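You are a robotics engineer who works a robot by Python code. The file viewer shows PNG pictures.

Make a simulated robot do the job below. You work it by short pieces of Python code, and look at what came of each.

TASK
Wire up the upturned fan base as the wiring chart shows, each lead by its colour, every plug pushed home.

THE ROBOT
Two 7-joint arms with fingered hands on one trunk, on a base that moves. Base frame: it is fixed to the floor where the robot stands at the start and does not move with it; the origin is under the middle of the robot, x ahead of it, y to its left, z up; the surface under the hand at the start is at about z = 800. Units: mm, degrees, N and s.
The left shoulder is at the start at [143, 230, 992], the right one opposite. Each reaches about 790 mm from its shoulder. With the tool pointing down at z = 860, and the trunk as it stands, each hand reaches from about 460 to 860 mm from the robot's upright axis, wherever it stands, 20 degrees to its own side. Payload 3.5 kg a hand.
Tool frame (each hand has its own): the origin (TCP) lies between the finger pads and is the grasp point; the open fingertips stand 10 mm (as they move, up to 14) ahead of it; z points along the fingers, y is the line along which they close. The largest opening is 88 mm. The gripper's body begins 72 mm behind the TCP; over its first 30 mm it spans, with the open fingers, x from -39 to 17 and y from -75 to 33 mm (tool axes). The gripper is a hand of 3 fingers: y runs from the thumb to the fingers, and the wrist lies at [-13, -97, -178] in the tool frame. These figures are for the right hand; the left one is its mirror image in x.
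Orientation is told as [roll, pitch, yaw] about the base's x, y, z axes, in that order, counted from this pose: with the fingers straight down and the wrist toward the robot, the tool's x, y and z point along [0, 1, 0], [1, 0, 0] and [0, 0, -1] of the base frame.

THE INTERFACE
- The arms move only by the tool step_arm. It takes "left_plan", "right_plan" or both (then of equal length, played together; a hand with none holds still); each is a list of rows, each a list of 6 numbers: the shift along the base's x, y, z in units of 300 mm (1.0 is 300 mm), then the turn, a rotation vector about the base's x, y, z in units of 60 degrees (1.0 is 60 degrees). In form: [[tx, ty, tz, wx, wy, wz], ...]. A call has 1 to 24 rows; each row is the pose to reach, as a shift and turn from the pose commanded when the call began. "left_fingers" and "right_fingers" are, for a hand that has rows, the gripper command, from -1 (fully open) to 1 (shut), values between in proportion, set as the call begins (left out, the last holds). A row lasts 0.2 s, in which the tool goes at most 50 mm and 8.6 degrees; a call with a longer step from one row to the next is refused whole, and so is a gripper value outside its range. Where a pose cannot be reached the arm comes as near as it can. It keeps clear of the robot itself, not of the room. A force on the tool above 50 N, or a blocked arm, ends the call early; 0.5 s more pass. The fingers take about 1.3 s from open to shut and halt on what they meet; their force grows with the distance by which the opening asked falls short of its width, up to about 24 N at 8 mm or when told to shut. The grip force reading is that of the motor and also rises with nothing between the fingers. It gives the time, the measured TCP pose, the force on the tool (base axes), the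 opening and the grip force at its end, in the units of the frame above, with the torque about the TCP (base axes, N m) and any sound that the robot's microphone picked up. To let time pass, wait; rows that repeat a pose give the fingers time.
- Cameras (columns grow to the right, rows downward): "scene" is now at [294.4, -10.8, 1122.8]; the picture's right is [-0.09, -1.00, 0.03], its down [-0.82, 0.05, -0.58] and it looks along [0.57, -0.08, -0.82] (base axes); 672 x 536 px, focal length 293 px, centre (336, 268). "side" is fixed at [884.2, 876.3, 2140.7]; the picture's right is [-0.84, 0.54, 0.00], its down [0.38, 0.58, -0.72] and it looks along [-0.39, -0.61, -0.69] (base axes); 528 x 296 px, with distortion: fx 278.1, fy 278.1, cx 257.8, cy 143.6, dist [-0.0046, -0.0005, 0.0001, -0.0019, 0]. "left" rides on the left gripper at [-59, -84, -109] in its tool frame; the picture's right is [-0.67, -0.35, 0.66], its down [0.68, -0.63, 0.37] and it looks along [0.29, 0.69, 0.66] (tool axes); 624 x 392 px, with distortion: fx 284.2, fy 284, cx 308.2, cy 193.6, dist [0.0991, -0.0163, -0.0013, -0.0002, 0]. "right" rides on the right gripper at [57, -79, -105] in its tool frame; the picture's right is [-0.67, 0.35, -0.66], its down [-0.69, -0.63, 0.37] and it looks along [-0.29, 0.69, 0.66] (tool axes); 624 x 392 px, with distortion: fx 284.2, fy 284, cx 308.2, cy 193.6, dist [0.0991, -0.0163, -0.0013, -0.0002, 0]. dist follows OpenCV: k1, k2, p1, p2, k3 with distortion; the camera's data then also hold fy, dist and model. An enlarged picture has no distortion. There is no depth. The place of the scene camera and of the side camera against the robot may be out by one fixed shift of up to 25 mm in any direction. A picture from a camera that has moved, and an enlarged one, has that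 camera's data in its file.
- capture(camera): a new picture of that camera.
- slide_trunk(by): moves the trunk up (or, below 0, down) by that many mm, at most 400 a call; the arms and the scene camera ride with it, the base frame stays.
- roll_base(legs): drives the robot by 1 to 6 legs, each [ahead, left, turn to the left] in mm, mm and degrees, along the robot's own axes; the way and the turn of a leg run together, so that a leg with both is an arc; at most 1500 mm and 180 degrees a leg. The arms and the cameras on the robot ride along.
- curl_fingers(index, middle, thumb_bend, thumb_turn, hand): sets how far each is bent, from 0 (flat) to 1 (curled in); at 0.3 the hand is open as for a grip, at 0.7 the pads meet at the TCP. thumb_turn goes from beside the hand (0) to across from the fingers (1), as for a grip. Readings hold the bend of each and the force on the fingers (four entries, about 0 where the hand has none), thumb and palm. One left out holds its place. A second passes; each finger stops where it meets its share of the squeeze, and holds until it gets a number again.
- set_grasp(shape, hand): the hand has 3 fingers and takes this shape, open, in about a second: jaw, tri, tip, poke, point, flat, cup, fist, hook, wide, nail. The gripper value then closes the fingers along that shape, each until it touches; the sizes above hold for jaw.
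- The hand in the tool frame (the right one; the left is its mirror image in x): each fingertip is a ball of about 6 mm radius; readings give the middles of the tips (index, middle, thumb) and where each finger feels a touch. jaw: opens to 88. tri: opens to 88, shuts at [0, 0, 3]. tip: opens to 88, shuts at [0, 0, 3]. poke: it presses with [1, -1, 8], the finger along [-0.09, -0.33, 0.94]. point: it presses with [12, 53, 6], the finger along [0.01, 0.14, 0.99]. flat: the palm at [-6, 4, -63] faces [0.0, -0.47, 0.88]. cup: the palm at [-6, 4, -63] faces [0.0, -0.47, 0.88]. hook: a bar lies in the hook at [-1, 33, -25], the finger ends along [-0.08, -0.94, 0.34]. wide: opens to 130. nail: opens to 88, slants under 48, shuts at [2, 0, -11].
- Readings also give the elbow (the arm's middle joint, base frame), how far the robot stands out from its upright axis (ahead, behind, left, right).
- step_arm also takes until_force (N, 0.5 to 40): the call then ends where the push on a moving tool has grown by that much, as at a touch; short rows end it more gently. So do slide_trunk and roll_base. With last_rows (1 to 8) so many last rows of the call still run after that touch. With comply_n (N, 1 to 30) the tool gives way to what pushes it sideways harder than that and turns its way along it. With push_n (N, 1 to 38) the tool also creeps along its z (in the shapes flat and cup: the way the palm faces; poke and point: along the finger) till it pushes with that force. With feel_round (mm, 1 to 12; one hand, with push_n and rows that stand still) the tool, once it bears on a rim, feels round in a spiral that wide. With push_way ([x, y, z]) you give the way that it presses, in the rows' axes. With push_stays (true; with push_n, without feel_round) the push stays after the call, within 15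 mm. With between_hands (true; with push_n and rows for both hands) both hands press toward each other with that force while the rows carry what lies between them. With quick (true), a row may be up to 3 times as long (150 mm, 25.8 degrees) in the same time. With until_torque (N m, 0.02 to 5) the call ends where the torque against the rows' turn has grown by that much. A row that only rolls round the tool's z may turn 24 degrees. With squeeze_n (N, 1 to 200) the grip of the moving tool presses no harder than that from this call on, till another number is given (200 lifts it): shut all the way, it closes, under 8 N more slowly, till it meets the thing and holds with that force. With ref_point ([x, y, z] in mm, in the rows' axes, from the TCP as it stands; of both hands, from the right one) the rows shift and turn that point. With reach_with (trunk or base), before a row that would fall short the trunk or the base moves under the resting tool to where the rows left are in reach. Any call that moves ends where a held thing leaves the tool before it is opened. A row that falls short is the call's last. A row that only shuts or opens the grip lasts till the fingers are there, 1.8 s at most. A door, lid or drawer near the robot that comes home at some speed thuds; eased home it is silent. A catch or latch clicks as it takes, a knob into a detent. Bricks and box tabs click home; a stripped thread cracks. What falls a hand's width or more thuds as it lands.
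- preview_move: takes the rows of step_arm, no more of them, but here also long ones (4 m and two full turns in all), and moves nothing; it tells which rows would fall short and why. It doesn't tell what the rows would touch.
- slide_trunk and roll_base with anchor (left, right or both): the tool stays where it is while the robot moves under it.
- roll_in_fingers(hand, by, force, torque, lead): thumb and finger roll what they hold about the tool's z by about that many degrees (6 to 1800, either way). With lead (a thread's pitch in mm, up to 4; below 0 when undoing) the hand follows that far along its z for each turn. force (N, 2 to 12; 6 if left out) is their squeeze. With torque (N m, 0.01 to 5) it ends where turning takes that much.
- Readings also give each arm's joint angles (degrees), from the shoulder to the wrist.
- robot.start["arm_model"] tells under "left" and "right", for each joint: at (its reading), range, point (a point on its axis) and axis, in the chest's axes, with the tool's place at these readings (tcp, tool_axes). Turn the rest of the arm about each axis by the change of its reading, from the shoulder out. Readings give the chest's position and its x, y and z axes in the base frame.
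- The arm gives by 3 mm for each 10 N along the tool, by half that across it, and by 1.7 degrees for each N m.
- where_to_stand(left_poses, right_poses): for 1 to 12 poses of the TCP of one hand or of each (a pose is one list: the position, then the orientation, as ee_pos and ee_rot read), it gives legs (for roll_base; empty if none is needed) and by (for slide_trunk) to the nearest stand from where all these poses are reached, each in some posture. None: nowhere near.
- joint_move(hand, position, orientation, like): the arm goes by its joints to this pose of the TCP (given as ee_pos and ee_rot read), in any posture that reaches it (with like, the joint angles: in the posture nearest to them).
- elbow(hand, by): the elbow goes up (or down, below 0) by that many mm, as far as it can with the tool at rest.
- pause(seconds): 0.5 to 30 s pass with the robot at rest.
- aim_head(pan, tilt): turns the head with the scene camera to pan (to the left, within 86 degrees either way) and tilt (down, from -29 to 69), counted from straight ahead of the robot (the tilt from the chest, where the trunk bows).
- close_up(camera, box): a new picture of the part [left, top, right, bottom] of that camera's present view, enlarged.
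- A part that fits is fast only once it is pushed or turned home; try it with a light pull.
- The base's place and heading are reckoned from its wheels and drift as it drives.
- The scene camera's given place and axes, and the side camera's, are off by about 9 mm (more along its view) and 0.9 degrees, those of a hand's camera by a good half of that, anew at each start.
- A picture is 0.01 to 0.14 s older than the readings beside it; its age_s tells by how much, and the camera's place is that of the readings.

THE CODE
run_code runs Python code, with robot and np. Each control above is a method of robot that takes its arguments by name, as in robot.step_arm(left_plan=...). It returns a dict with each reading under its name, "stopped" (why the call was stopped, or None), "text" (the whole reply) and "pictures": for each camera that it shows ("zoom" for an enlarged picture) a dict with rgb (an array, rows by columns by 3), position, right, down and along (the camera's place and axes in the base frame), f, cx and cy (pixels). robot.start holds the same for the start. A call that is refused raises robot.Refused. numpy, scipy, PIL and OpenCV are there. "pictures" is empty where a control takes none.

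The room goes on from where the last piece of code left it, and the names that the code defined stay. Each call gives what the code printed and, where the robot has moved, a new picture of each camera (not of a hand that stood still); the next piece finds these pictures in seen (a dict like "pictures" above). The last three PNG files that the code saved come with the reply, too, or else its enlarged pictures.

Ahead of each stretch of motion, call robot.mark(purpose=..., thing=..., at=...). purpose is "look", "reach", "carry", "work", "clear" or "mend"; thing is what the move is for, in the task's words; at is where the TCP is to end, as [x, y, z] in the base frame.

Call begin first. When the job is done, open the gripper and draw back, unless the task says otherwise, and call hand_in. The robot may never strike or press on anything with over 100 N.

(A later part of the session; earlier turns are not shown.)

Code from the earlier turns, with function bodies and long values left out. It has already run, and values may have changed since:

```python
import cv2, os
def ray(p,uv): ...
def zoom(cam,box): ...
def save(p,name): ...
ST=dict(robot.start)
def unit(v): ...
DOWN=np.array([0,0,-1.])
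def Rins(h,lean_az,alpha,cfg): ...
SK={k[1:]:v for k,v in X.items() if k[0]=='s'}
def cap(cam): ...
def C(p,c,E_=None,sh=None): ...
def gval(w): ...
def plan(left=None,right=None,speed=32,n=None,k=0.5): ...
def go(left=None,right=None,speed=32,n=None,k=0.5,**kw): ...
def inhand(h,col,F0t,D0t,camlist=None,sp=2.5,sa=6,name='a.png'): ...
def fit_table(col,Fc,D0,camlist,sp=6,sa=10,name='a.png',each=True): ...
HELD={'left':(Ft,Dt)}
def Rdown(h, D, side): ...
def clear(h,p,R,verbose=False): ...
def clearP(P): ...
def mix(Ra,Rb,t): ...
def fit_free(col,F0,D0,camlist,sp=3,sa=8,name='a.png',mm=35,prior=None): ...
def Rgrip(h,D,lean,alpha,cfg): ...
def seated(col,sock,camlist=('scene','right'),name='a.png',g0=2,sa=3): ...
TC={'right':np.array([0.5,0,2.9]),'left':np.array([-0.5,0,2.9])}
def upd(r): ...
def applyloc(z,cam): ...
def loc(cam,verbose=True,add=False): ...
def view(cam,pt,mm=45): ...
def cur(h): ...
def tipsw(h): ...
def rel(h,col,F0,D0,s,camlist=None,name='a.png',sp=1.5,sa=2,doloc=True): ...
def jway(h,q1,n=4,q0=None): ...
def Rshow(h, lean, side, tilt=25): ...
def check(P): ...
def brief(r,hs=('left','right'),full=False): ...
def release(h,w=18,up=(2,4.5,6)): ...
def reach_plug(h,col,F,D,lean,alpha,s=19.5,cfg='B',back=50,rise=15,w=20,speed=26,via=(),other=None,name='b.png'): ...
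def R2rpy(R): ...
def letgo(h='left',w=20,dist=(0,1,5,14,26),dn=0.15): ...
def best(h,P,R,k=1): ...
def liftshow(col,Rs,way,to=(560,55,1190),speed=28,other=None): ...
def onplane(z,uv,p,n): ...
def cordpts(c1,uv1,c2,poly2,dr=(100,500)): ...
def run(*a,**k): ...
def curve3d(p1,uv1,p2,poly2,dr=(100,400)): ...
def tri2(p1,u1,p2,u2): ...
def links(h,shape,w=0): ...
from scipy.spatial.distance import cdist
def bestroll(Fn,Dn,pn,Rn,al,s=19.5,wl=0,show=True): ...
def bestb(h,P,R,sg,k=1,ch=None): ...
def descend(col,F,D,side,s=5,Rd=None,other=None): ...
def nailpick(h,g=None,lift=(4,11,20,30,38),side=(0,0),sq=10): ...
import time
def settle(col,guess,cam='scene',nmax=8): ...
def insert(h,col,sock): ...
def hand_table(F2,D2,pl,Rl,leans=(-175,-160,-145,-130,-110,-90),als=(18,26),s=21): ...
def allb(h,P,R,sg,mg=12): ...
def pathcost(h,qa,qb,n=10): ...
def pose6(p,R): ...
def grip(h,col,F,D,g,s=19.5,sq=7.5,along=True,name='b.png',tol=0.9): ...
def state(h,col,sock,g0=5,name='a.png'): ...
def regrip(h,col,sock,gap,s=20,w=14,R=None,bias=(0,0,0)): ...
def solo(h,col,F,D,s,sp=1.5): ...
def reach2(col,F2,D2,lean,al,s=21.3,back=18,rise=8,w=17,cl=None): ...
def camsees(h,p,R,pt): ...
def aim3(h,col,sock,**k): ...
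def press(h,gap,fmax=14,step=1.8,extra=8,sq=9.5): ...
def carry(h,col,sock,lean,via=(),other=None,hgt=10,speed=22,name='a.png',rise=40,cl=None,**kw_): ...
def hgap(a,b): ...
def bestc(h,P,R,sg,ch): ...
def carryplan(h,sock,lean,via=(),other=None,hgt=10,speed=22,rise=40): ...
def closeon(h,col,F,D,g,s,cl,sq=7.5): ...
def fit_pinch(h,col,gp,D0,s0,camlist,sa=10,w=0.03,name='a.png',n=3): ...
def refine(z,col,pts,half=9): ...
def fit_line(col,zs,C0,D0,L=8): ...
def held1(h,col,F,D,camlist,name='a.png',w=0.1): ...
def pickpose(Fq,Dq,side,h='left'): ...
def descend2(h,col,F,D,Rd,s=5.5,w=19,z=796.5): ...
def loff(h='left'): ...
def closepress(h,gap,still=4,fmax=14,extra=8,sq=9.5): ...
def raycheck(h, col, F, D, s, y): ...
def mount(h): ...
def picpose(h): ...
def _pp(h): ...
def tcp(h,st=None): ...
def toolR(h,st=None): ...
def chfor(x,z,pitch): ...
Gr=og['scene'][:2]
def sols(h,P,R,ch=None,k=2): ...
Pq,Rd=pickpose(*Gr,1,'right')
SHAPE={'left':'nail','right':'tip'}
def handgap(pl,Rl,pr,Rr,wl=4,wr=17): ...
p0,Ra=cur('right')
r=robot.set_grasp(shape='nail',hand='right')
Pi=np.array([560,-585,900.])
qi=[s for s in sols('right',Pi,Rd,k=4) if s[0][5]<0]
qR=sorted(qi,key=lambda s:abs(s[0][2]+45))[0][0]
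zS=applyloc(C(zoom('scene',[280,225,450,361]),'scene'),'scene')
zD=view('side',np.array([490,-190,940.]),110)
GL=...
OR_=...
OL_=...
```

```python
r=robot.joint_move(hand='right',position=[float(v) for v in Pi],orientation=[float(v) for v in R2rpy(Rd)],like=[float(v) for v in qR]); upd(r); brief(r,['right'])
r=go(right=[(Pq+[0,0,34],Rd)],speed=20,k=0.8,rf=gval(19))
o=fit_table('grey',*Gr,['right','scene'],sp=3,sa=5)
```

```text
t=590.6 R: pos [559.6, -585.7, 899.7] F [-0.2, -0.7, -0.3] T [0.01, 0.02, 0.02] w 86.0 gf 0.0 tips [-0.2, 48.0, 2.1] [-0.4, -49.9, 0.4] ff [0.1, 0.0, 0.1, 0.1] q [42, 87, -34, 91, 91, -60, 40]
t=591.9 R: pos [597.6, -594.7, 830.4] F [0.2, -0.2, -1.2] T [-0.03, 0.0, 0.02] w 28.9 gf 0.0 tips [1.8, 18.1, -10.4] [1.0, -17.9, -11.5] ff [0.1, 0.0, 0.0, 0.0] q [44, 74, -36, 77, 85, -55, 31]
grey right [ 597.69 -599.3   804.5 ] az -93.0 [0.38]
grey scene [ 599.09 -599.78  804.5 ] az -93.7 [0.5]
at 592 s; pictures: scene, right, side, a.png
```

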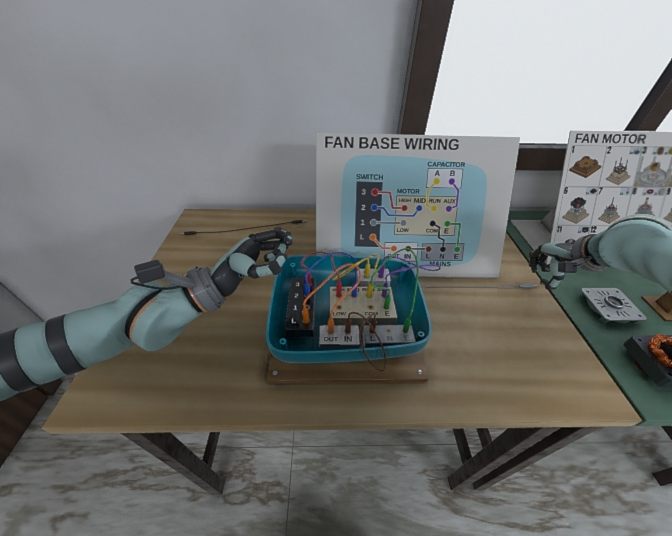

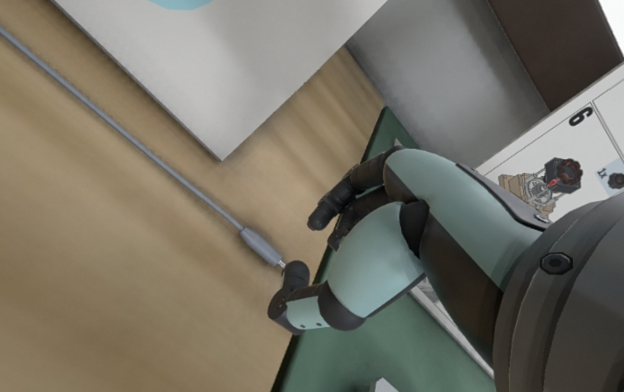

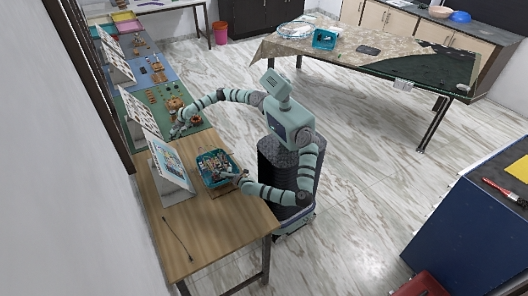

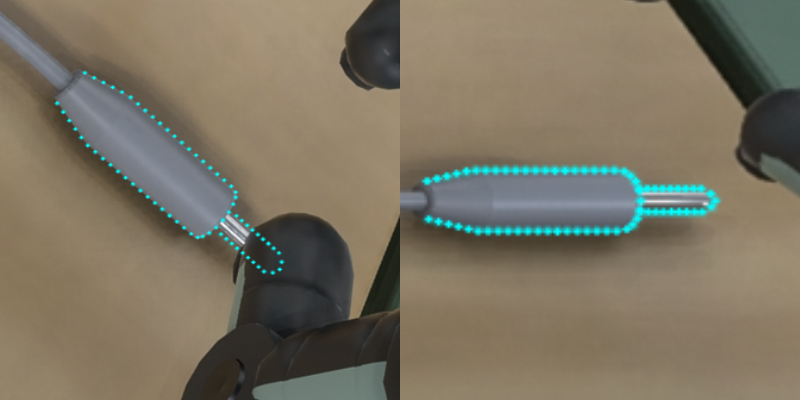

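```python
RWL=Rins('left',125,32,'B'); PWL=np.array([460,-30,1075.]); qL=best('left',PWL,RWL)[0][0]; print(qL,[clear('left',*w)[0] for w in jway('left',qL,8)])
robot.mark(purpose='reach',thing='grey lead: left hand ready for its other plug',at=[float(v) for v in PWL])
r=robot.joint_move(hand='left',position=[float(v) for v in PWL],orientation=[float(v) for v in R2rpy(RWL)],like=[float(v) for v in qL]); upd(r); brief(r,['left'])
r=robot.set_grasp(shape='tip',hand='left'); upd(r); SHAPE['left']='tip'
robot.mark(purpose='reach',thing='grey lead',at=[float(v) for v in Pq])
F,D=o['right'][:2]; F=F+[0.4,0,0]
g,F,D=descend2('right','grey',F,D,Rdown('right',D,1),s=6)
```

```text
[86, 63, -50, 100, -75, 92, 55] [66.6, 62.8, 62.9, 67.6, 80.7, 106.3, 136.1, 186.4]
t=595.3 L: pos [460.1, -30.1, 1075.2] F [0.0, 0.0, -0.5] T [0.0, -0.01, 0.0] w 20.3 gf 0.0 tips [-2.1, 15.3, -11.3] [-0.8, -17.5, -11.5] ff [0.0, 0.1, 0.0, 0.1] q [87, 63, -49, 102, -74, 91, 57]
grey right [ 597.86 -599.82  804.5 ] az -93.6 [0.48]
grip pt in tool [ 2.2   0.01 -7.67] tips [[1.9, 15.7, -10.6], [-7.3, -2.1, -39.6], [1.1, -15.6, -11.1]] [598.5, -595.3, 796.5] [43.0, 70.9, -36.9, 73.7, 82.2, -51.9, 29.0]
at 597 s; pictures: scene, right, left, side, b.png
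```

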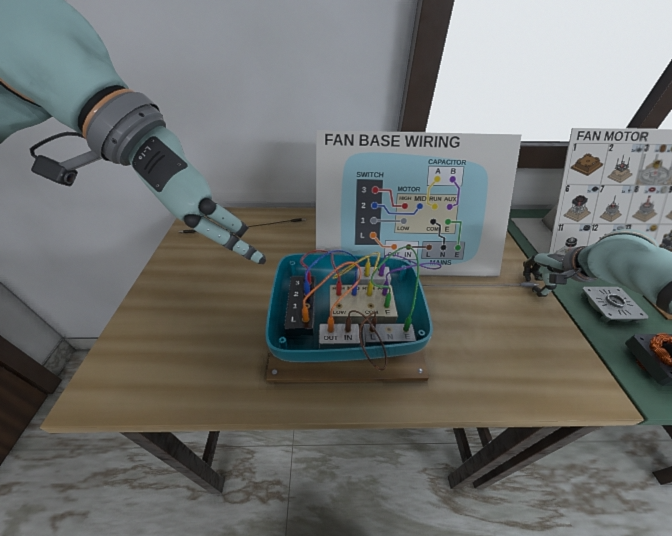

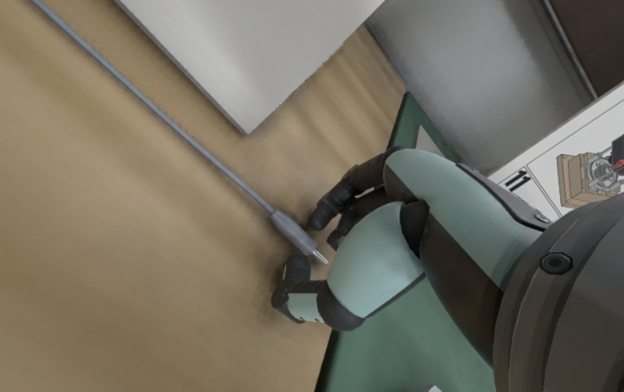

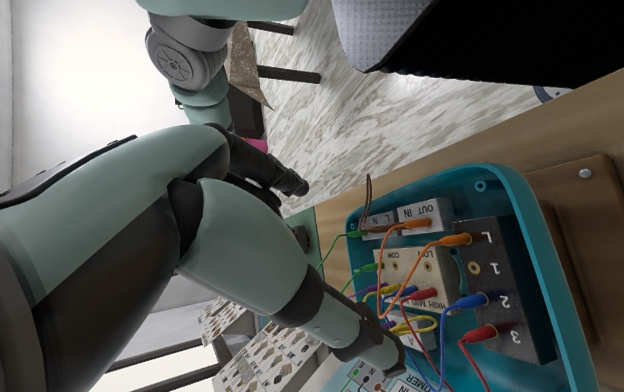

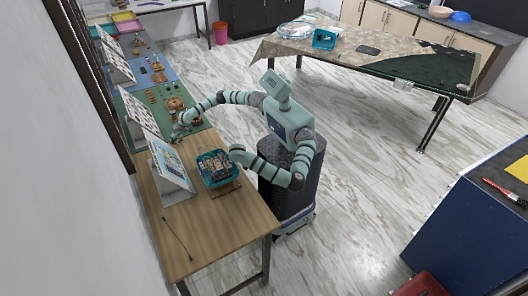

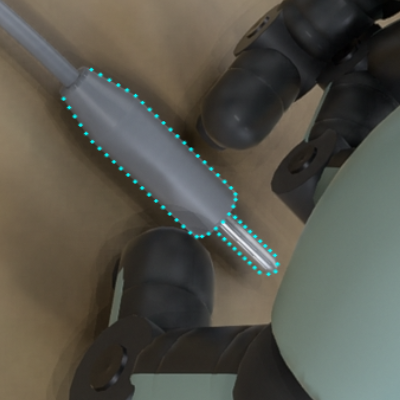

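```python
Rs=Rshow('right',-86,1,8); p0,Ra=cur('right')
wayG=[((586,-515,945),0.18),((565,-458,1060),0.5),((520,-438,1172),0.82),((484,-395,1248),0.97),((470,-280,1262),1.0)]; toG=(478,-165,1252)
W=[(np.array(p,float),mix(Ra,Rs,t)) for p,t in wayG]+[(np.array(toG,float),Rs)]
P_=plan(right=[(p0+[0,12,36],Ra)]+W,speed=28,k=0.7); print(len(P_['right']),clearP({'right':P_['right'][2:]}),check(P_),min(handgap(*cur('left'),*w,88,4) for w in P_['right']))
assert 'every row' in check(P_)
def nailpick2(h,g,lift=(4,11,20,30,38),side=(0,0),sq=9.5):
    p0,Ra=cur(h); sx=-2.2 if h=='left' else 2.0; e=np.array([g[0]-sx,g[1]+0.8,0]); d=np.zeros(3)
    if abs(e[0])>0.9 or abs(e[1])>1.8: d=Ra@e; d[2]=0; print('shift',d)
    r=run({h:[(p0+d,Ra)]*2},push_n=4,push_way=[0,0,-1],quiet=True); brief(r,[h])
    r=run({h:[cur(h)]*3},**{h[0]+'f':1},squeeze_n=6,push_n=4,push_way=[0,0,-1])
    p0,Ra=cur(h)
    return run({h:[(p0+[side[0]*s/lift[-1],side[1]*s/lift[-1],s],Ra) for s in lift]},**{h[0]+'f':1},squeeze_n=sq)
r=nailpick2('right',g,side=(0,12)); print(loff('right'))
HELD['right']=inhand('right','grey',np.array([-4.,-1,-9.]),np.array([-1.,0,0]),camlist=['right','scene'])
```

```text
27 {'right': (45.8, 'chart', 'finger')} every row is in reach 180.17682295299824
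t=598.1 R: pos [599.7, -594.6, 795.9] F [0.2, -0.8, 2.4] T [0.01, 0.0, 0.02] w 19.2 gf 0.1 tips [1.9, 15.7, -10.6] [0.6, -15.4, -11.9] ff [0.3, 0.0, 1.3, 0.1] q [43, 71, -37, 73, 82, -52, 29]
  >> right_mean force: [0.45, -0.33, 0.41] | right_touch: [[4.8, 11.7, -5.1], -, [-1.4, -12.9, -4.7]]
t=599.4 R: pos [598.7, -595.5, 795.3] F [0.2, -0.9, 2.3] T [0.0, -0.04, -0.01] w 6.4 gf 6.0 tips [2.8, 6.6, -10.9] [1.4, -10.1, -12.2] ff [4.9, 0.1, 2.8, 0.0] q [43, 71, -37, 73, 82, -52, 29]
  >> right_mean force: [0.97, -0.12, 3.65] | right_touch: [[3.7, 5.8, -7.5], -, [2.0, -5.9, -10.5]]
t=600.8 R: pos [600.8, -582.4, 831.5] F [-0.3, -0.1, 0.0] T [-0.01, 0.0, -0.01] w 3.3 gf 9.2 tips [3.3, 5.8, -10.1] [2.1, -10.1, -11.7] ff [8.0, 0.1, 7.5, 0.0] q [45, 74, -36, 79, 83, -57, 34]
  >> right_touch: [[1.5, 3.0, -10.5], -, [1.5, -5.7, -10.0]]
[-1.2  0.8  0.6]
in hand: front [ -3.33  -2.4  -10.69] dir [-1.    0.07 -0.02] alpha -91.1 q [0.42, 0.39] | world tip [ 597.05 -599.87  842.81] dir [ 0.02 -1.    0.02]
at 601 s; pictures: scene, right, side, a.png
```

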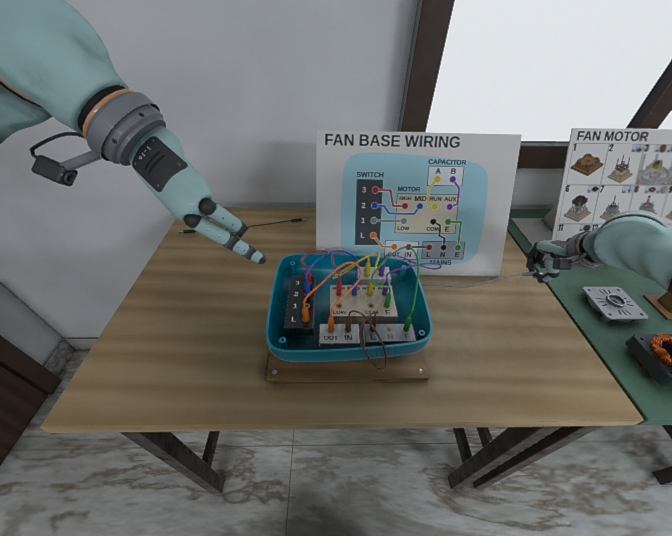

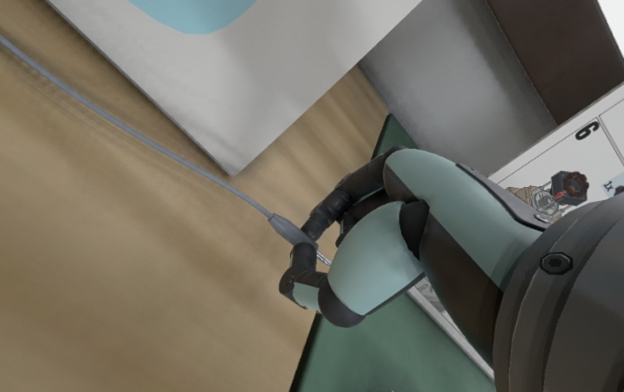

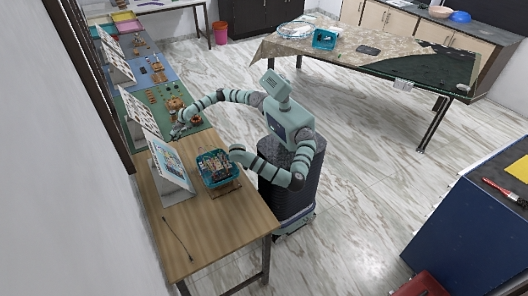

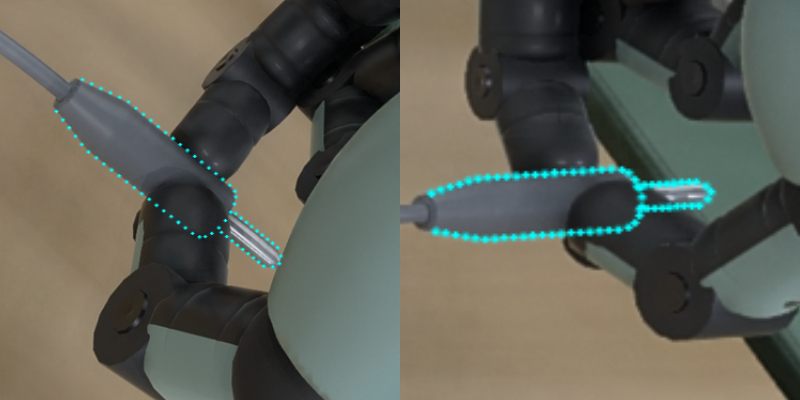

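```python
p0,Ra=cur('right'); W=[(np.array(p,float),mix(Ra,Rs,t)) for p,t in wayG]+[(np.array(toG,float),Rs)]
P_=plan(right=W,n=24,k=0.75); print(len(P_['right']))
robot.mark(purpose='carry',thing='grey lead',at=[float(v) for v in toG])
r=run(P_); print(loff('right'))
ims=[]
for i in range(3):
    z=zoom('scene',[230,120,430,300]); ims.append(z['rgb'][:,:,:]); time.sleep(0.2)
save(np.hstack([cv2.resize(i,None,fx=0.7,fy=0.7) for i in ims]),'a.png')
```

```text
24
t=606.1 R: pos [478.8, -165.0, 1251.6] F [1.2, 0.0, 0.5] T [-0.02, -0.01, 0.0] w 3.1 gf 9.4 tips [2.8, 5.1, -10.8] [2.1, -10.1, -11.7] ff [7.3, 0.0, 7.3, 0.1] q [79, 73, -31, 121, 94, -39, 118]
  >> right_touch: [[1.0, 1.6, -8.6], -, [1.8, -5.8, -8.3]]
[-1.1  0.4  2.8]
at 607 s; pictures: scene, right, side, a.png
```

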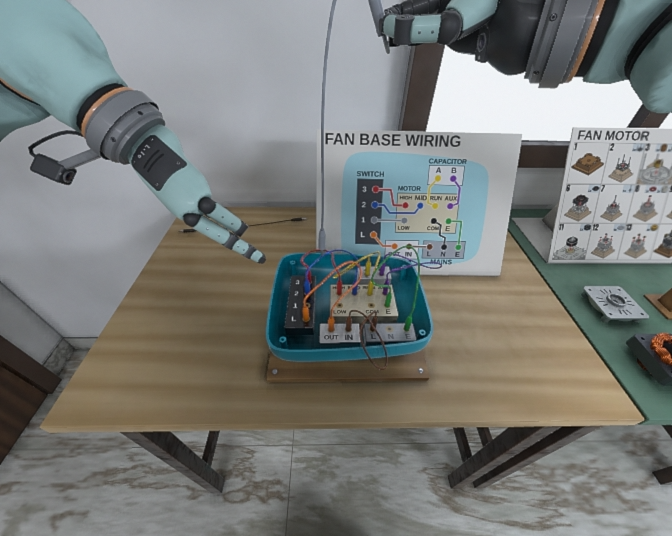

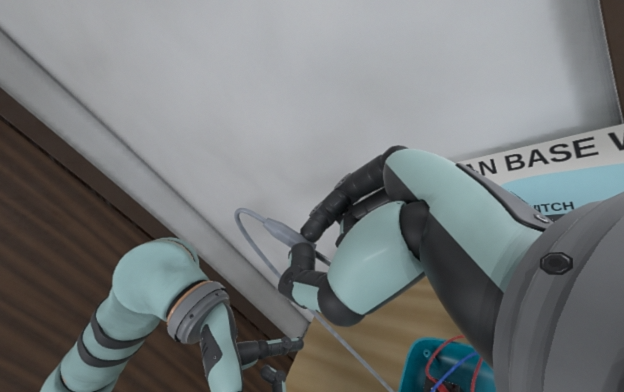

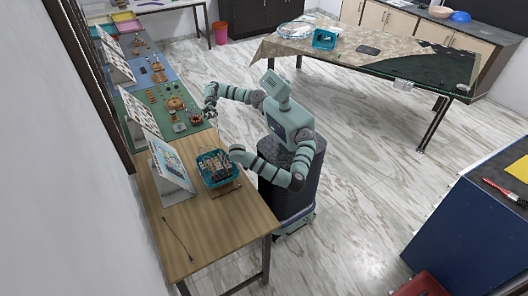

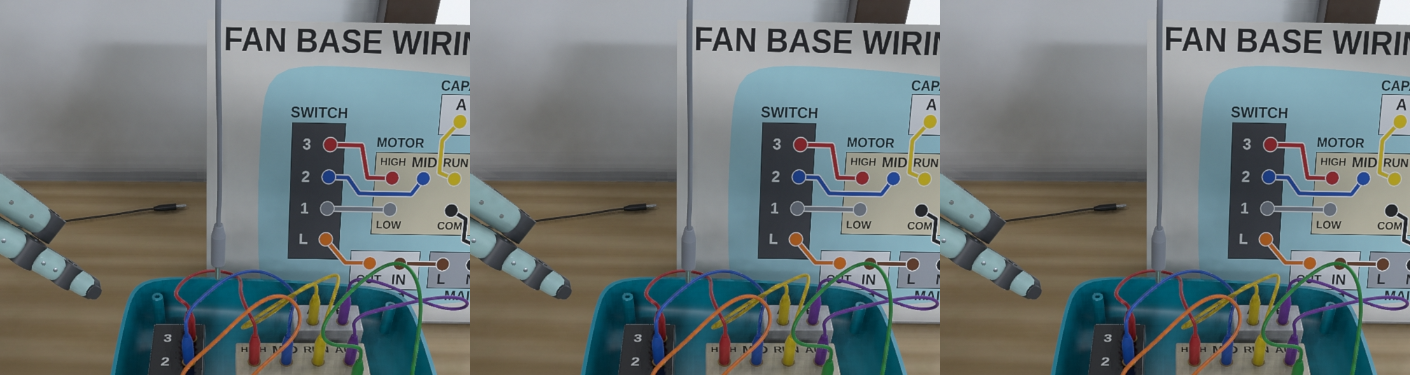

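```python
for c in('scene','left'): loc(c)
pS=applyloc(C(cap('scene'),'scene'),'scene'); o_,d_=ray(pS,np.array([323.3,238.])); c0=o_+d_*((482-o_[0])/d_[0]); print(c0)
F,D=fit_free('grey',c0+[0,0,-13],DOWN,['scene','left','side'],sp=4,sa=4)
save(cap('left')['rgb'],'b.png')
```

```text
loc scene 2 sockets: shift [-0.06  0.1  -0.18] turn [0.03 0.06 0.  ]
 loc left 3 sockets: shift [-0.87  0.28  0.53] turn [-0.05  0.03  0.01]
[ 482.   -125.12 1047.96]
grey front [ 482.29 -123.08 1031.52] dir [ 0.03  0.02 -1.  ] tilt 2.4 [0.38, 0.36, 0.35]
at 607 s; pictures: a.png, b.png
```

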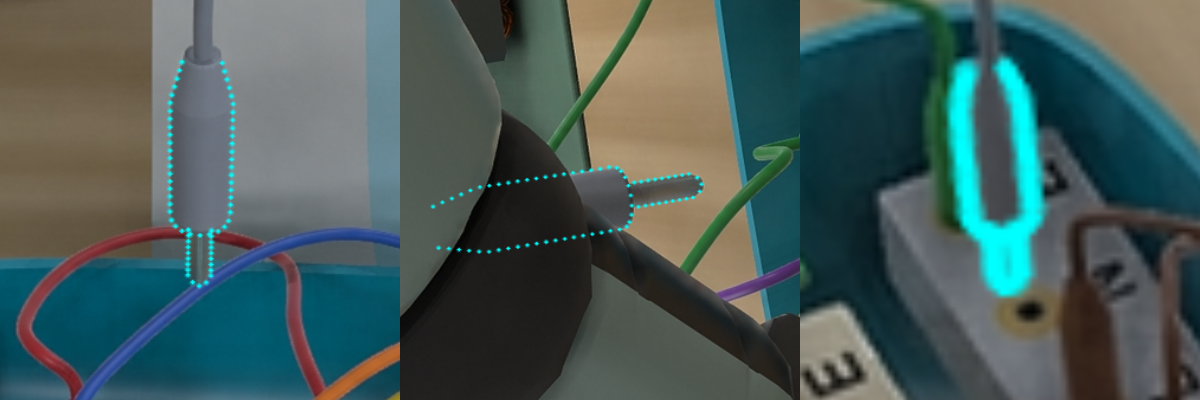

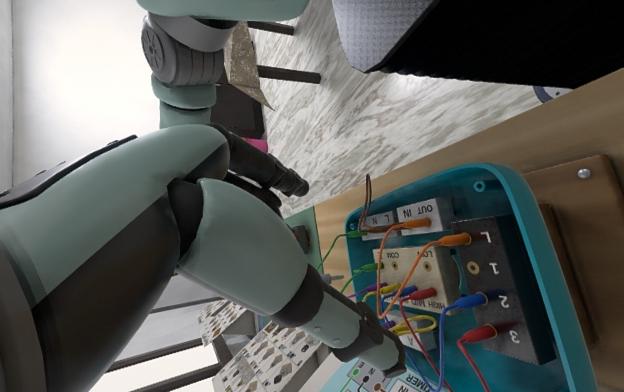

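```python
TC['left']=np.array([-0.5,-0.8,2.7]); Fp,Dp=F.copy(),D.copy()
F,D,g=reach_plug('left','grey',F,D,112,29,s=19.5,back=55,rise=14,w=19,speed=16)
p,R=cur('left'); print('prior in tool',R.T@(Fp-19.5*Dp-p)); Dt=R.T@D; print('axis',g+Dt*(2.7-g[2])/Dt[2],19.5-(2.7-g[2])/Dt[2],loff('right'))
```

```text
t=608.8 L: pos [481.4, -123.7, 1053.4] F [0.5, 0.0, 1.0] T [-0.01, -0.02, -0.01] w 22.4 gf 2.0 tips [-1.1, 15.5, 2.4] [-0.4, -18.2, 1.9] ff [0.1, 0.1, 0.1, 0.0] q [98, 43, -59, 83, -80, 100, 46]
  >> right_touch: [[1.1, 2.5, -8.3], -, [2.0, -6.2, -8.0]]
 loc left 2 sockets: shift [-0.55 -1.04  1.43] turn [-0.06  0.02  0.03]
 loc scene 2 sockets: shift [-0.08  0.08 -0.19] turn [ 0.03  0.07 -0.01]
grip point in tool [0.8  1.2  4.63] dir [-0.5   0.    0.87] q [0.58, 0.26] world front [ 480.88 -125.55 1030.76] dir [ 0.03  0.04 -1.  ]
prior in tool [-0.81 -1.07  2.99]
axis [1.91 1.2  2.7 ] 21.72726573899149 [-1.2  0.4  2.5]
at 609 s; pictures: scene, left, side, b.png
```

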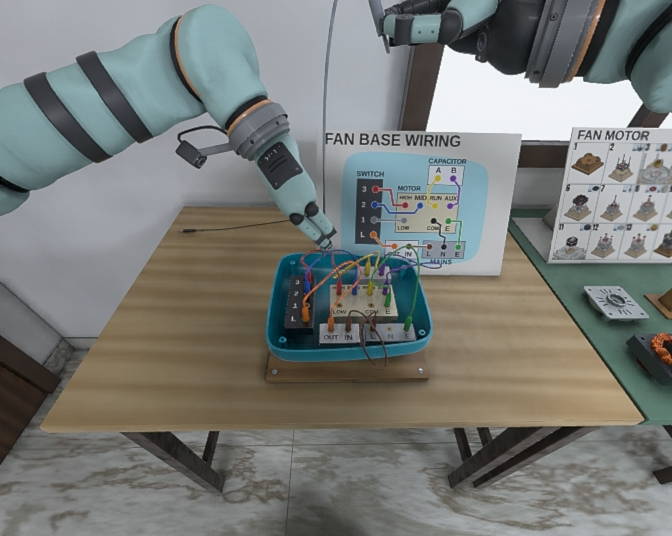

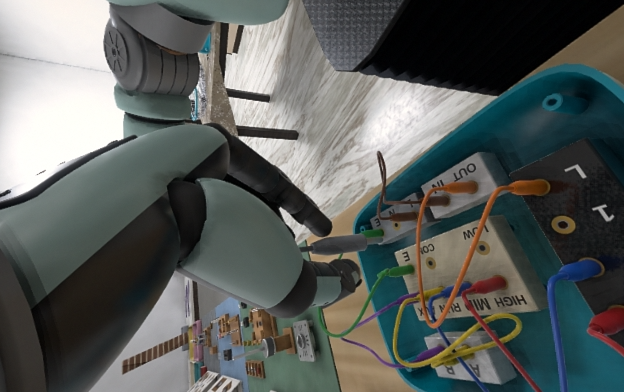

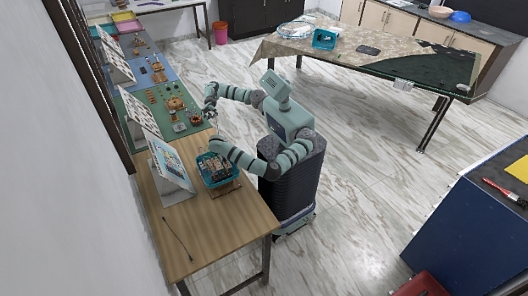

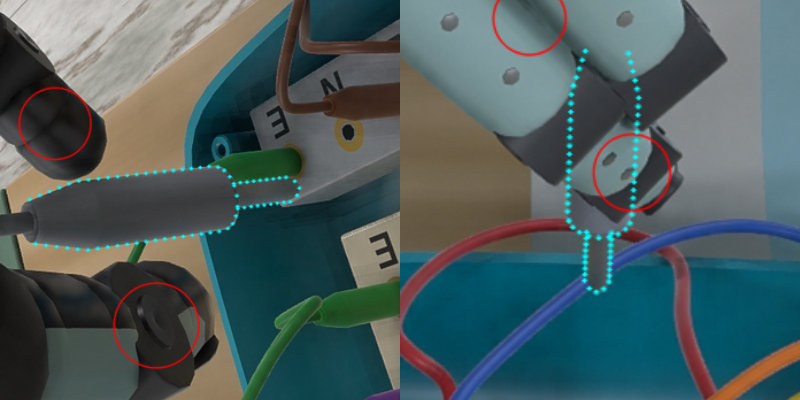

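```python
upd(robot.pause(seconds=0.5)); print(ST['left_fingertips'])
for i in range(2):
    F,D,g=rel('left','grey',F,D,19.5,camlist=['left','scene','right'] if i else ['left','scene'],name='b.png'); p,R=cur('left'); Dt=R.T@D; print('axis',g+Dt*(2.7-g[2])/Dt[2],19.5-(2.7-g[2])/Dt[2],loff('right'))
```

```text
[[-0.8, 15.0, 3.4], [8.0, -4.0, -39.2], [0.1, -16.4, 2.9]]
 loc left 2 sockets: shift [-0.53 -1.05  1.45] turn [-0.06  0.02  0.03]
 loc scene 2 sockets: shift [-0.07  0.08 -0.18] turn [ 0.03  0.06 -0.01]
grip point in tool [1.51 3.08 5.89] dir [-0.53 -0.02  0.85] q [0.61, 0.23] world front [ 479.8  -126.56 1029.9 ] dir [ 0.03  0.08 -1.  ]
axis [3.51 3.15 2.7 ] 23.261750326220252 [-1.4 -0.2  4.4]
 loc right no sockets
grip point in tool [1.52 3.07 5.89] dir [-0.53 -0.02  0.85] q [0.61, 0.23] world front [ 479.81 -126.55 1029.91] dir [ 0.03  0.08 -1.  ]
axis [3.52 3.14 2.7 ] 23.261152356525074 [-1.4 -0.2  4.4]
at 609 s; pictures: scene, left, side, b.png
```

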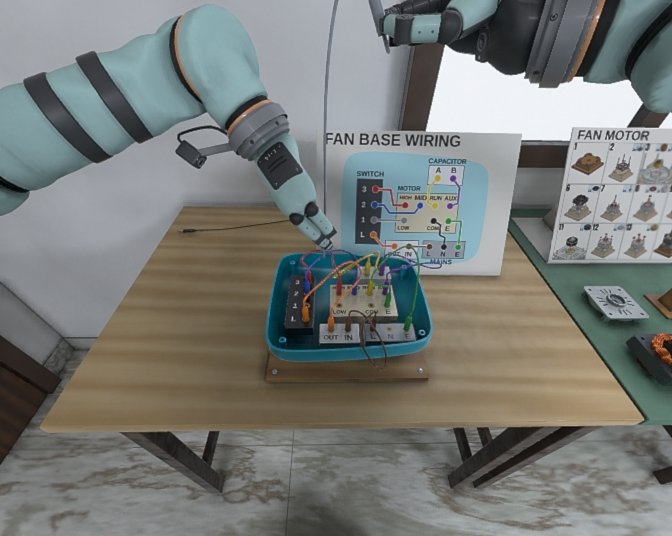

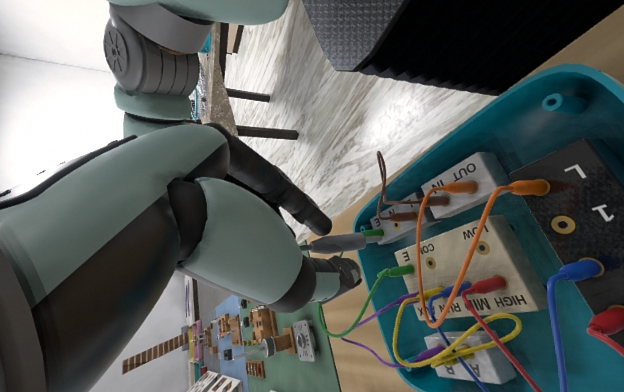

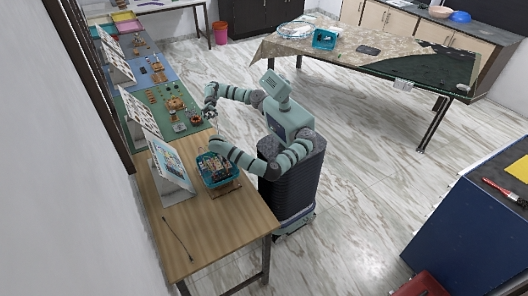

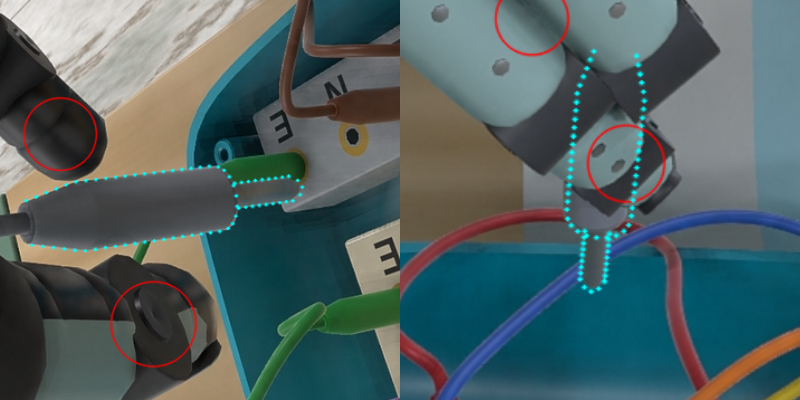

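```python
p,R=cur('left'); d=R@(g-TC['left']); r=run({'left':[(p+d*0.7,R),(p+d,R)]},quiet=True)
F,D,g=rel('left','grey',F,D,19.5,name='b.png'); p,R=cur('left'); Dt=R.T@D; print('axis',g+Dt*(2.7-g[2])/Dt[2],19.5-(2.7-g[2])/Dt[2],loff('right'),ST['right_touch'],ST['right_fingertips'])
```

```text
loc left 2 sockets: shift [-0.41  0.74 -0.1 ] turn [ 0.02  0.01 -0.04]
 loc scene 2 sockets: shift [-0.06  0.08 -0.19] turn [ 0.03  0.07 -0.01]
grip point in tool [1.72 1.57 3.78] dir [-0.5   0.01  0.87] q [0.62, 0.26] world front [ 478.48 -131.09 1029.86] dir [ 0.02  0.04 -1.  ]
axis [2.34 1.55 2.7 ] 20.748690012535775 [-1.2 -0.3  3.9] [[1.0, 1.8, -8.2], None, [2.0, -6.5, -8.1]] [[3.5, 6.6, -11.4], [-7.1, -2.0, -50.7], [1.9, -10.7, -12.6]]
at 610 s; pictures: scene, left, side, b.png
```

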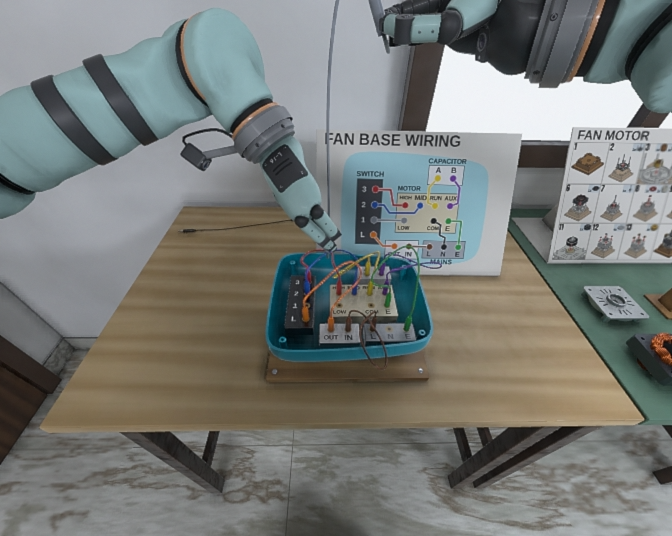

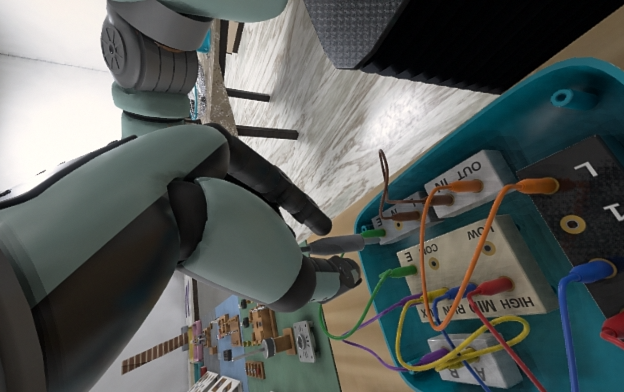

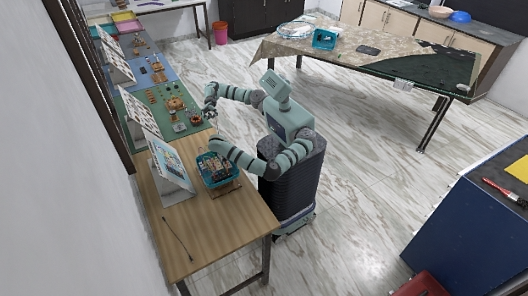

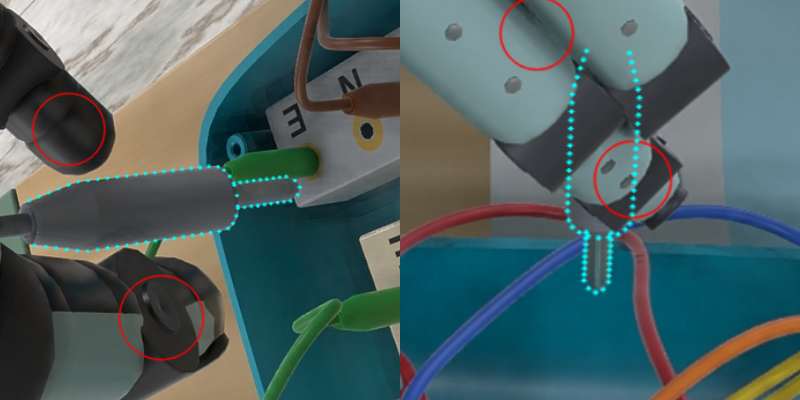

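```python
Rg=Rgrip('left',Dp,112,35.5,'B'); Pg=Fp+[0,-0.5,-0.7]-19.5*Dp-Rg@TC['left']
r=run(plan(left=[(Pg,Rg)],n=4,k=0.8),quiet=True)
F,D,g=rel('left','grey',Fp,Dp,19.5,name='b.png',sp=2); p,R=cur('left'); Dt=R.T@D; print('axis',g+Dt*(2.7-g[2])/Dt[2],19.5-(2.7-g[2])/Dt[2],loff('right'))
F,D,g=rel('left','grey',F,D,19.5,name='b.png',sp=1.5); print('axis',g+Dt*(2.7-g[2])/Dt[2],19.5-(2.7-g[2])/Dt[2])
```

```text
loc left 2 sockets: shift [-0.58  0.65  0.26] turn [0.   0.02 0.02]
 loc scene 2 sockets: shift [-0.07  0.08 -0.19] turn [ 0.03  0.07 -0.  ]
grip point in tool [2.81 4.57 5.52] dir [-0.58  0.03  0.81] q [0.6, 0.26] world front [ 477.72 -129.55 1029.46] dir [ 0.01  0.01 -1.  ]
axis [4.82 4.48 2.7 ] 22.960906720833943 [-0.2  0.1  4.4]
grip point in tool [2.79 4.5  5.36] dir [-0.58  0.03  0.82] q [0.61, 0.25] world front [ 477.76 -129.46 1029.58] dir [ 0.01  0.01 -1.  ]
axis [4.69 4.41 2.7 ] 22.770813122259675
at 611 s; pictures: scene, left, side, b.png
```

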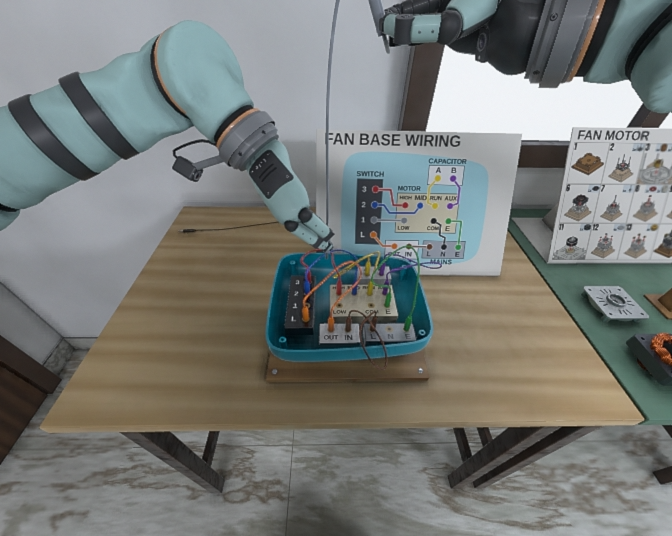

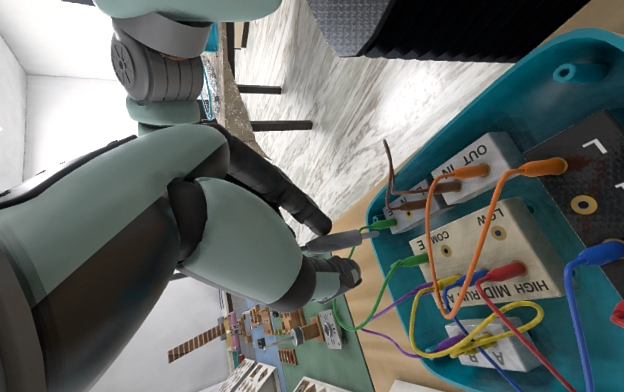

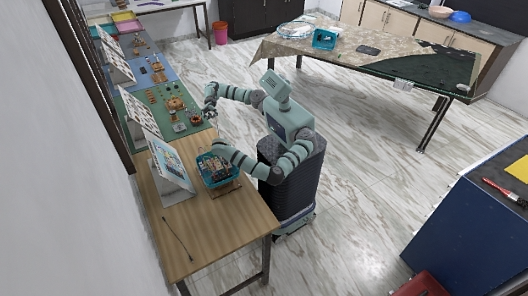

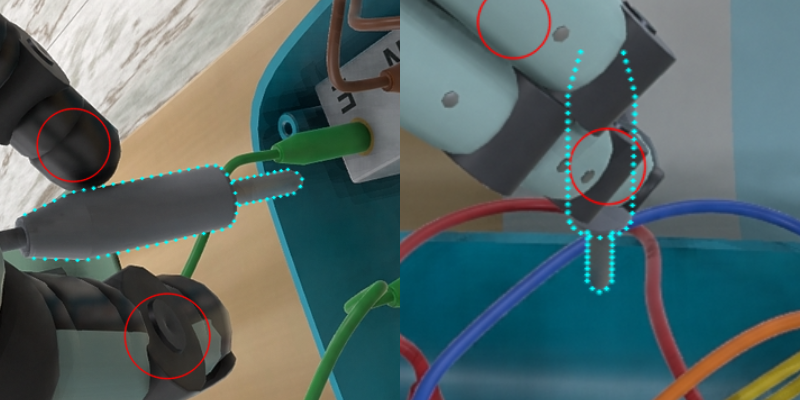

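```python
p,R=cur('left'); d=R@(g-TC['left']); r=run({'left':[(p+d*0.7,R),(p+d,R)]},quiet=True)
F,D,g=rel('left','grey',F,D,19.5,name='b.png'); p,R=cur('left'); Dt=R.T@D; ax=g+Dt*(2.7-g[2])/Dt[2]; print('axis',ax,19.5-(2.7-g[2])/Dt[2],loff('right'))
if abs(ax[0]+0.5)<1.6 and abs(ax[1]+0.8)<2.5:
    e=g-TC['left']; ex=e-Dt*(e@Dt); 
    r=run({'left':[(p+R@ex,R)]*5},lf=1,squeeze_n=7.5); print('L off',loff('left'),'R',loff('right'))
    F,D=held1('left','grey',F,D,['left','scene'],w=0.03)
```

```text
loc left 2 sockets: shift [-1.55 -0.04  0.97] turn [-0.03  0.04  0.03]
 loc scene 2 sockets: shift [-0.07  0.08 -0.19] turn [ 0.03  0.07 -0.01]
grip point in tool [-1.36  0.08  2.92] dir [-0.59  0.02  0.81] q [0.6, 0.25] world front [ 477.99 -129.65 1029.86] dir [ 0.01  0.03 -1.  ]
axis [-1.2   0.08  2.7 ] 19.77235692319497 [-0.7  0.1  3.9]
t=613.4 L: pos [475.9, -129.4, 1049.8] F [-0.1, -0.5, -0.3] T [-0.02, 0.0, 0.01] w 2.6 gf 7.6 tips [-0.6, 7.0, 4.2] [-0.1, -8.4, 2.8] ff [7.5, 0.0, 7.4, 0.1] q [94, 44, -56, 88, -79, 93, 46]
  >> left_mean force: [0.05, 0.23, 0.05] | left_touch: [[-1.4, 4.6, 3.2], -, [0.4, -5.4, 3.4]] | right_touch: [[2.1, 1.7, -7.9], -, [1.9, -6.3, -7.4]]
L off [-0.1  0.3 -0.2] R [-0.7 -0.2  4.4]
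tips mid [-0.35 -0.7   3.5 ] axis there [-1.26 -0.46  3.5 ] s 18.7 dir [-0.57 -0.07  0.82] [0.52, 0.25] touch [[-1.4, 4.6, 3.2], None, [0.4, -5.4, 3.4]]
at 613 s; pictures: scene, left, side, b.png, a.png
```

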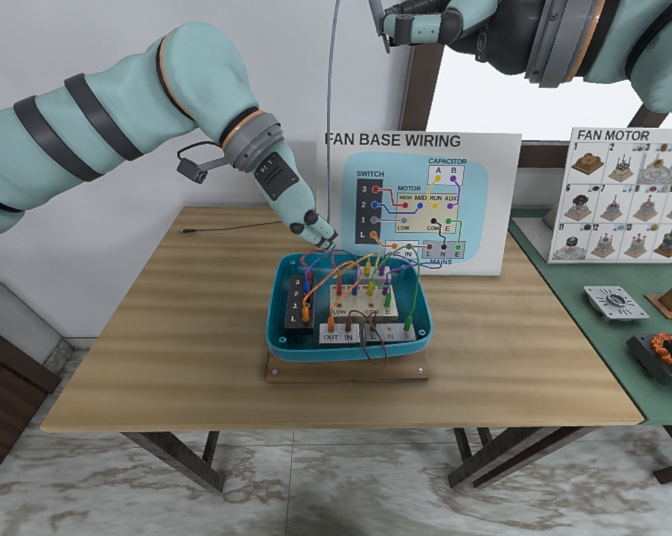

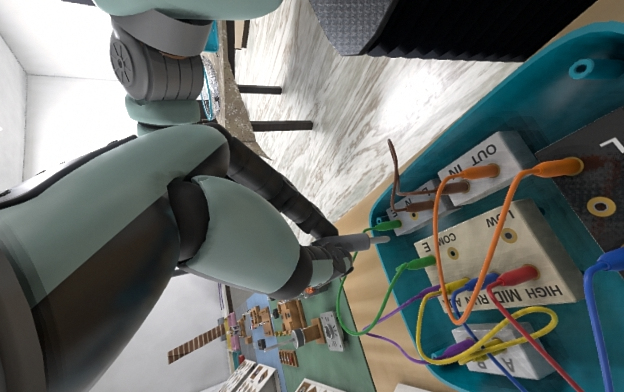

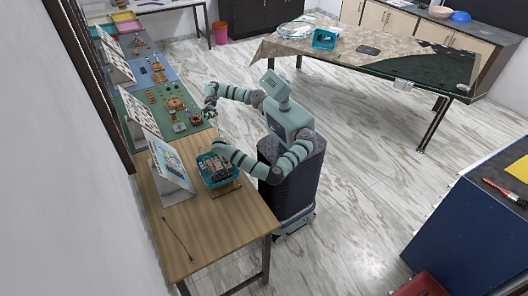

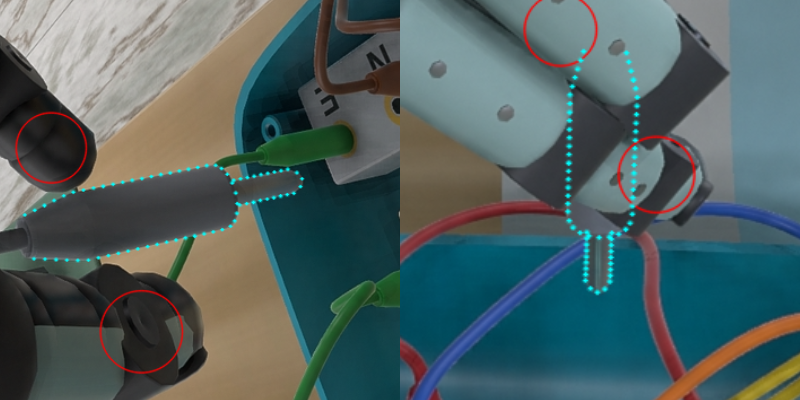

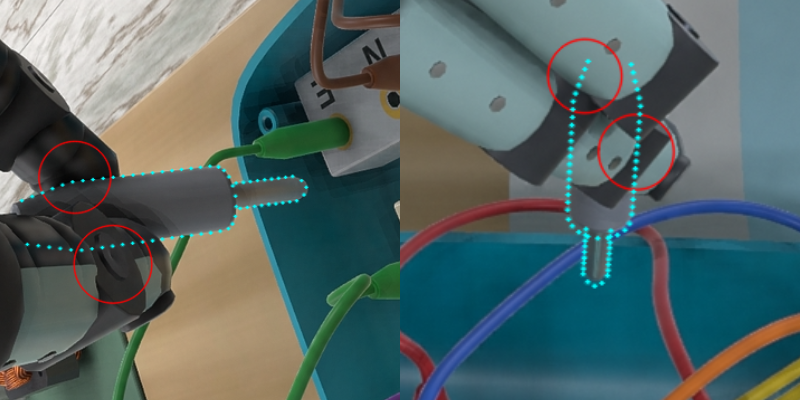

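```python
p,R=cur('right'); F1,D1=fit_free('grey',p+R@np.array([-3.3,-2.2,-8.]),R@unit([-0.97,0.03,-0.2]),['right','scene','side'],sp=2,sa=10,name='a.png'); HELD['right']=(R.T@(F1-p),R.T@D1); print(HELD['right'])
def hand_tableM(F2,D2,pr,Rr,leans=(190,175,165,150,135),als=(24,),s=21):
    for al in als:
        row_=[]
        for lean in leans:
            Rl=Rgrip('left',D2,lean,al,'B'); pl=F2-s*D2-Rl@TC['left']; b=best('left',pl,Rl); row_.append((lean,round(handgap(pl,Rl,pr,Rr,17,6),1),b[0][1] if b else None))
        print(al,row_)
Ft,Dt=HELD['right']; posR=np.array([492,-208,1062.])
for lean,tilt in((-80,10),(-80,0),(-72,5),(-86,8)):
    Rr=Rshow('right',lean,1,tilt); print(lean,tilt,Rr@Dt,[s for s in sols('right',posR,Rr,k=3) if s[0][5]<0]); hand_tableM(posR+Rr@Ft,Rr@Dt,posR,Rr)
for lean in (100,110,120,135,150):
    Ri=Rins('left',lean,35,'B'); P_=SK['LOW']+[0,0,19]; Lk,rk=links('left','tip',5); Pw=P_+Lk@Ri.T
    dn=lambda c: np.vstack([a+(b-a)*np.linspace(0,1,6)[:,None] for a,b in zip(c[:-1,:3],c[1:,:3])])
    print(lean,clear('left',P_,Ri),best('left',P_,Ri),'orange',[(cdist(Pw,dn(c))-rk[:,None]).min().round() for c in(OL_,OR_)])
```

```text
grey front [ 474.84 -173.99 1251.41] dir [ 0.01 -0.43 -0.9 ] tilt 25.3 [0.25, 0.34, 0.29]
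(array([-2.59, -2.68, -9.72]), array([-0.95, -0.02, -0.3 ]))
-80 10 [ 0.06 -0.46 -0.89] [([46, 71, -34, 118, 123, -21, 50], 26, 1055), ([38, 62, -22, 118, 112, -33, 62], 26, 1008), ([35, 53, -13, 118, 107, -45, 68], 26, 965)]
24 [(190, 8.5, 20), (175, 7.4, 29), (165, 6.8, 36), (150, 5.7, 42), (135, 4.6, 50)]
-80 0 [ 0.03 -0.3  -0.95] [([36, 61, -24, 117, 127, -24, 45], 27, 995), ([31, 51, -14, 117, 115, -35, 58], 27, 953), ([29, 42, -7, 117, 110, -48, 64], 27, 917)]
24 [(190, 8.5, 29), (175, 7.4, 29), (165, 6.7, 41), (150, 5.5, 48), (135, 4.5, 56)]
-72 5 [ 0.09 -0.37 -0.93] [([36, 50, -13, 111, 126, -51, 54], 33, 957), ([34, 40, -5, 111, 120, -62, 61], 33, 924), ([94, 80, -97, 111, -128, -34, -39], 33, 1178)]
24 [(190, 7.9, 27), (175, 6.9, 27), (165, 6.3, 37), (150, 5.0, 43), (135, 4.1, 51)]
-86 8 [ 0.01 -0.43 -0.9 ] [([44, 73, -35, 123, 93, -12, 76], 21, 1059), ([36, 64, -23, 123, 92, -25, 78], 21, 1010), ([32, 54, -14, 123, 93, -37, 79], 21, 965)]
24 [(190, 7.9, 28), (175, 7.8, 36), (165, 7.2, 39), (150, 6.2, 45), (135, 4.9, 53)]
100 (8.9, 'plugs', 'thumb') [([99, 36, -89, 70, -56, 87, 12], 58)] orange [np.float64(3.0), np.float64(-3.0)]
110 (5.0, 'plugs', 'thumb') [([91, 39, -76, 78, -66, 79, 30], 62)] orange [np.float64(5.0), np.float64(-7.0)]
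120 (4.7, 'plugs', 'thumb') [([81, 40, -63, 86, -80, 75, 48], 58)] orange [np.float64(8.0), np.float64(-6.0)]
135 (10.7, 'plugs', 'thumb') [([82, 45, -67, 96, -83, 57, 73], 48)] orange [np.float64(5.0), np.float64(-2.0)]
150 (10.1, 'plugs', 'thumb') [([84, 48, -72, 105, -97, 44, 105], 39)] orange [np.float64(-3.0), np.float64(-1.0)]
at 613 s; pictures: a.png
```

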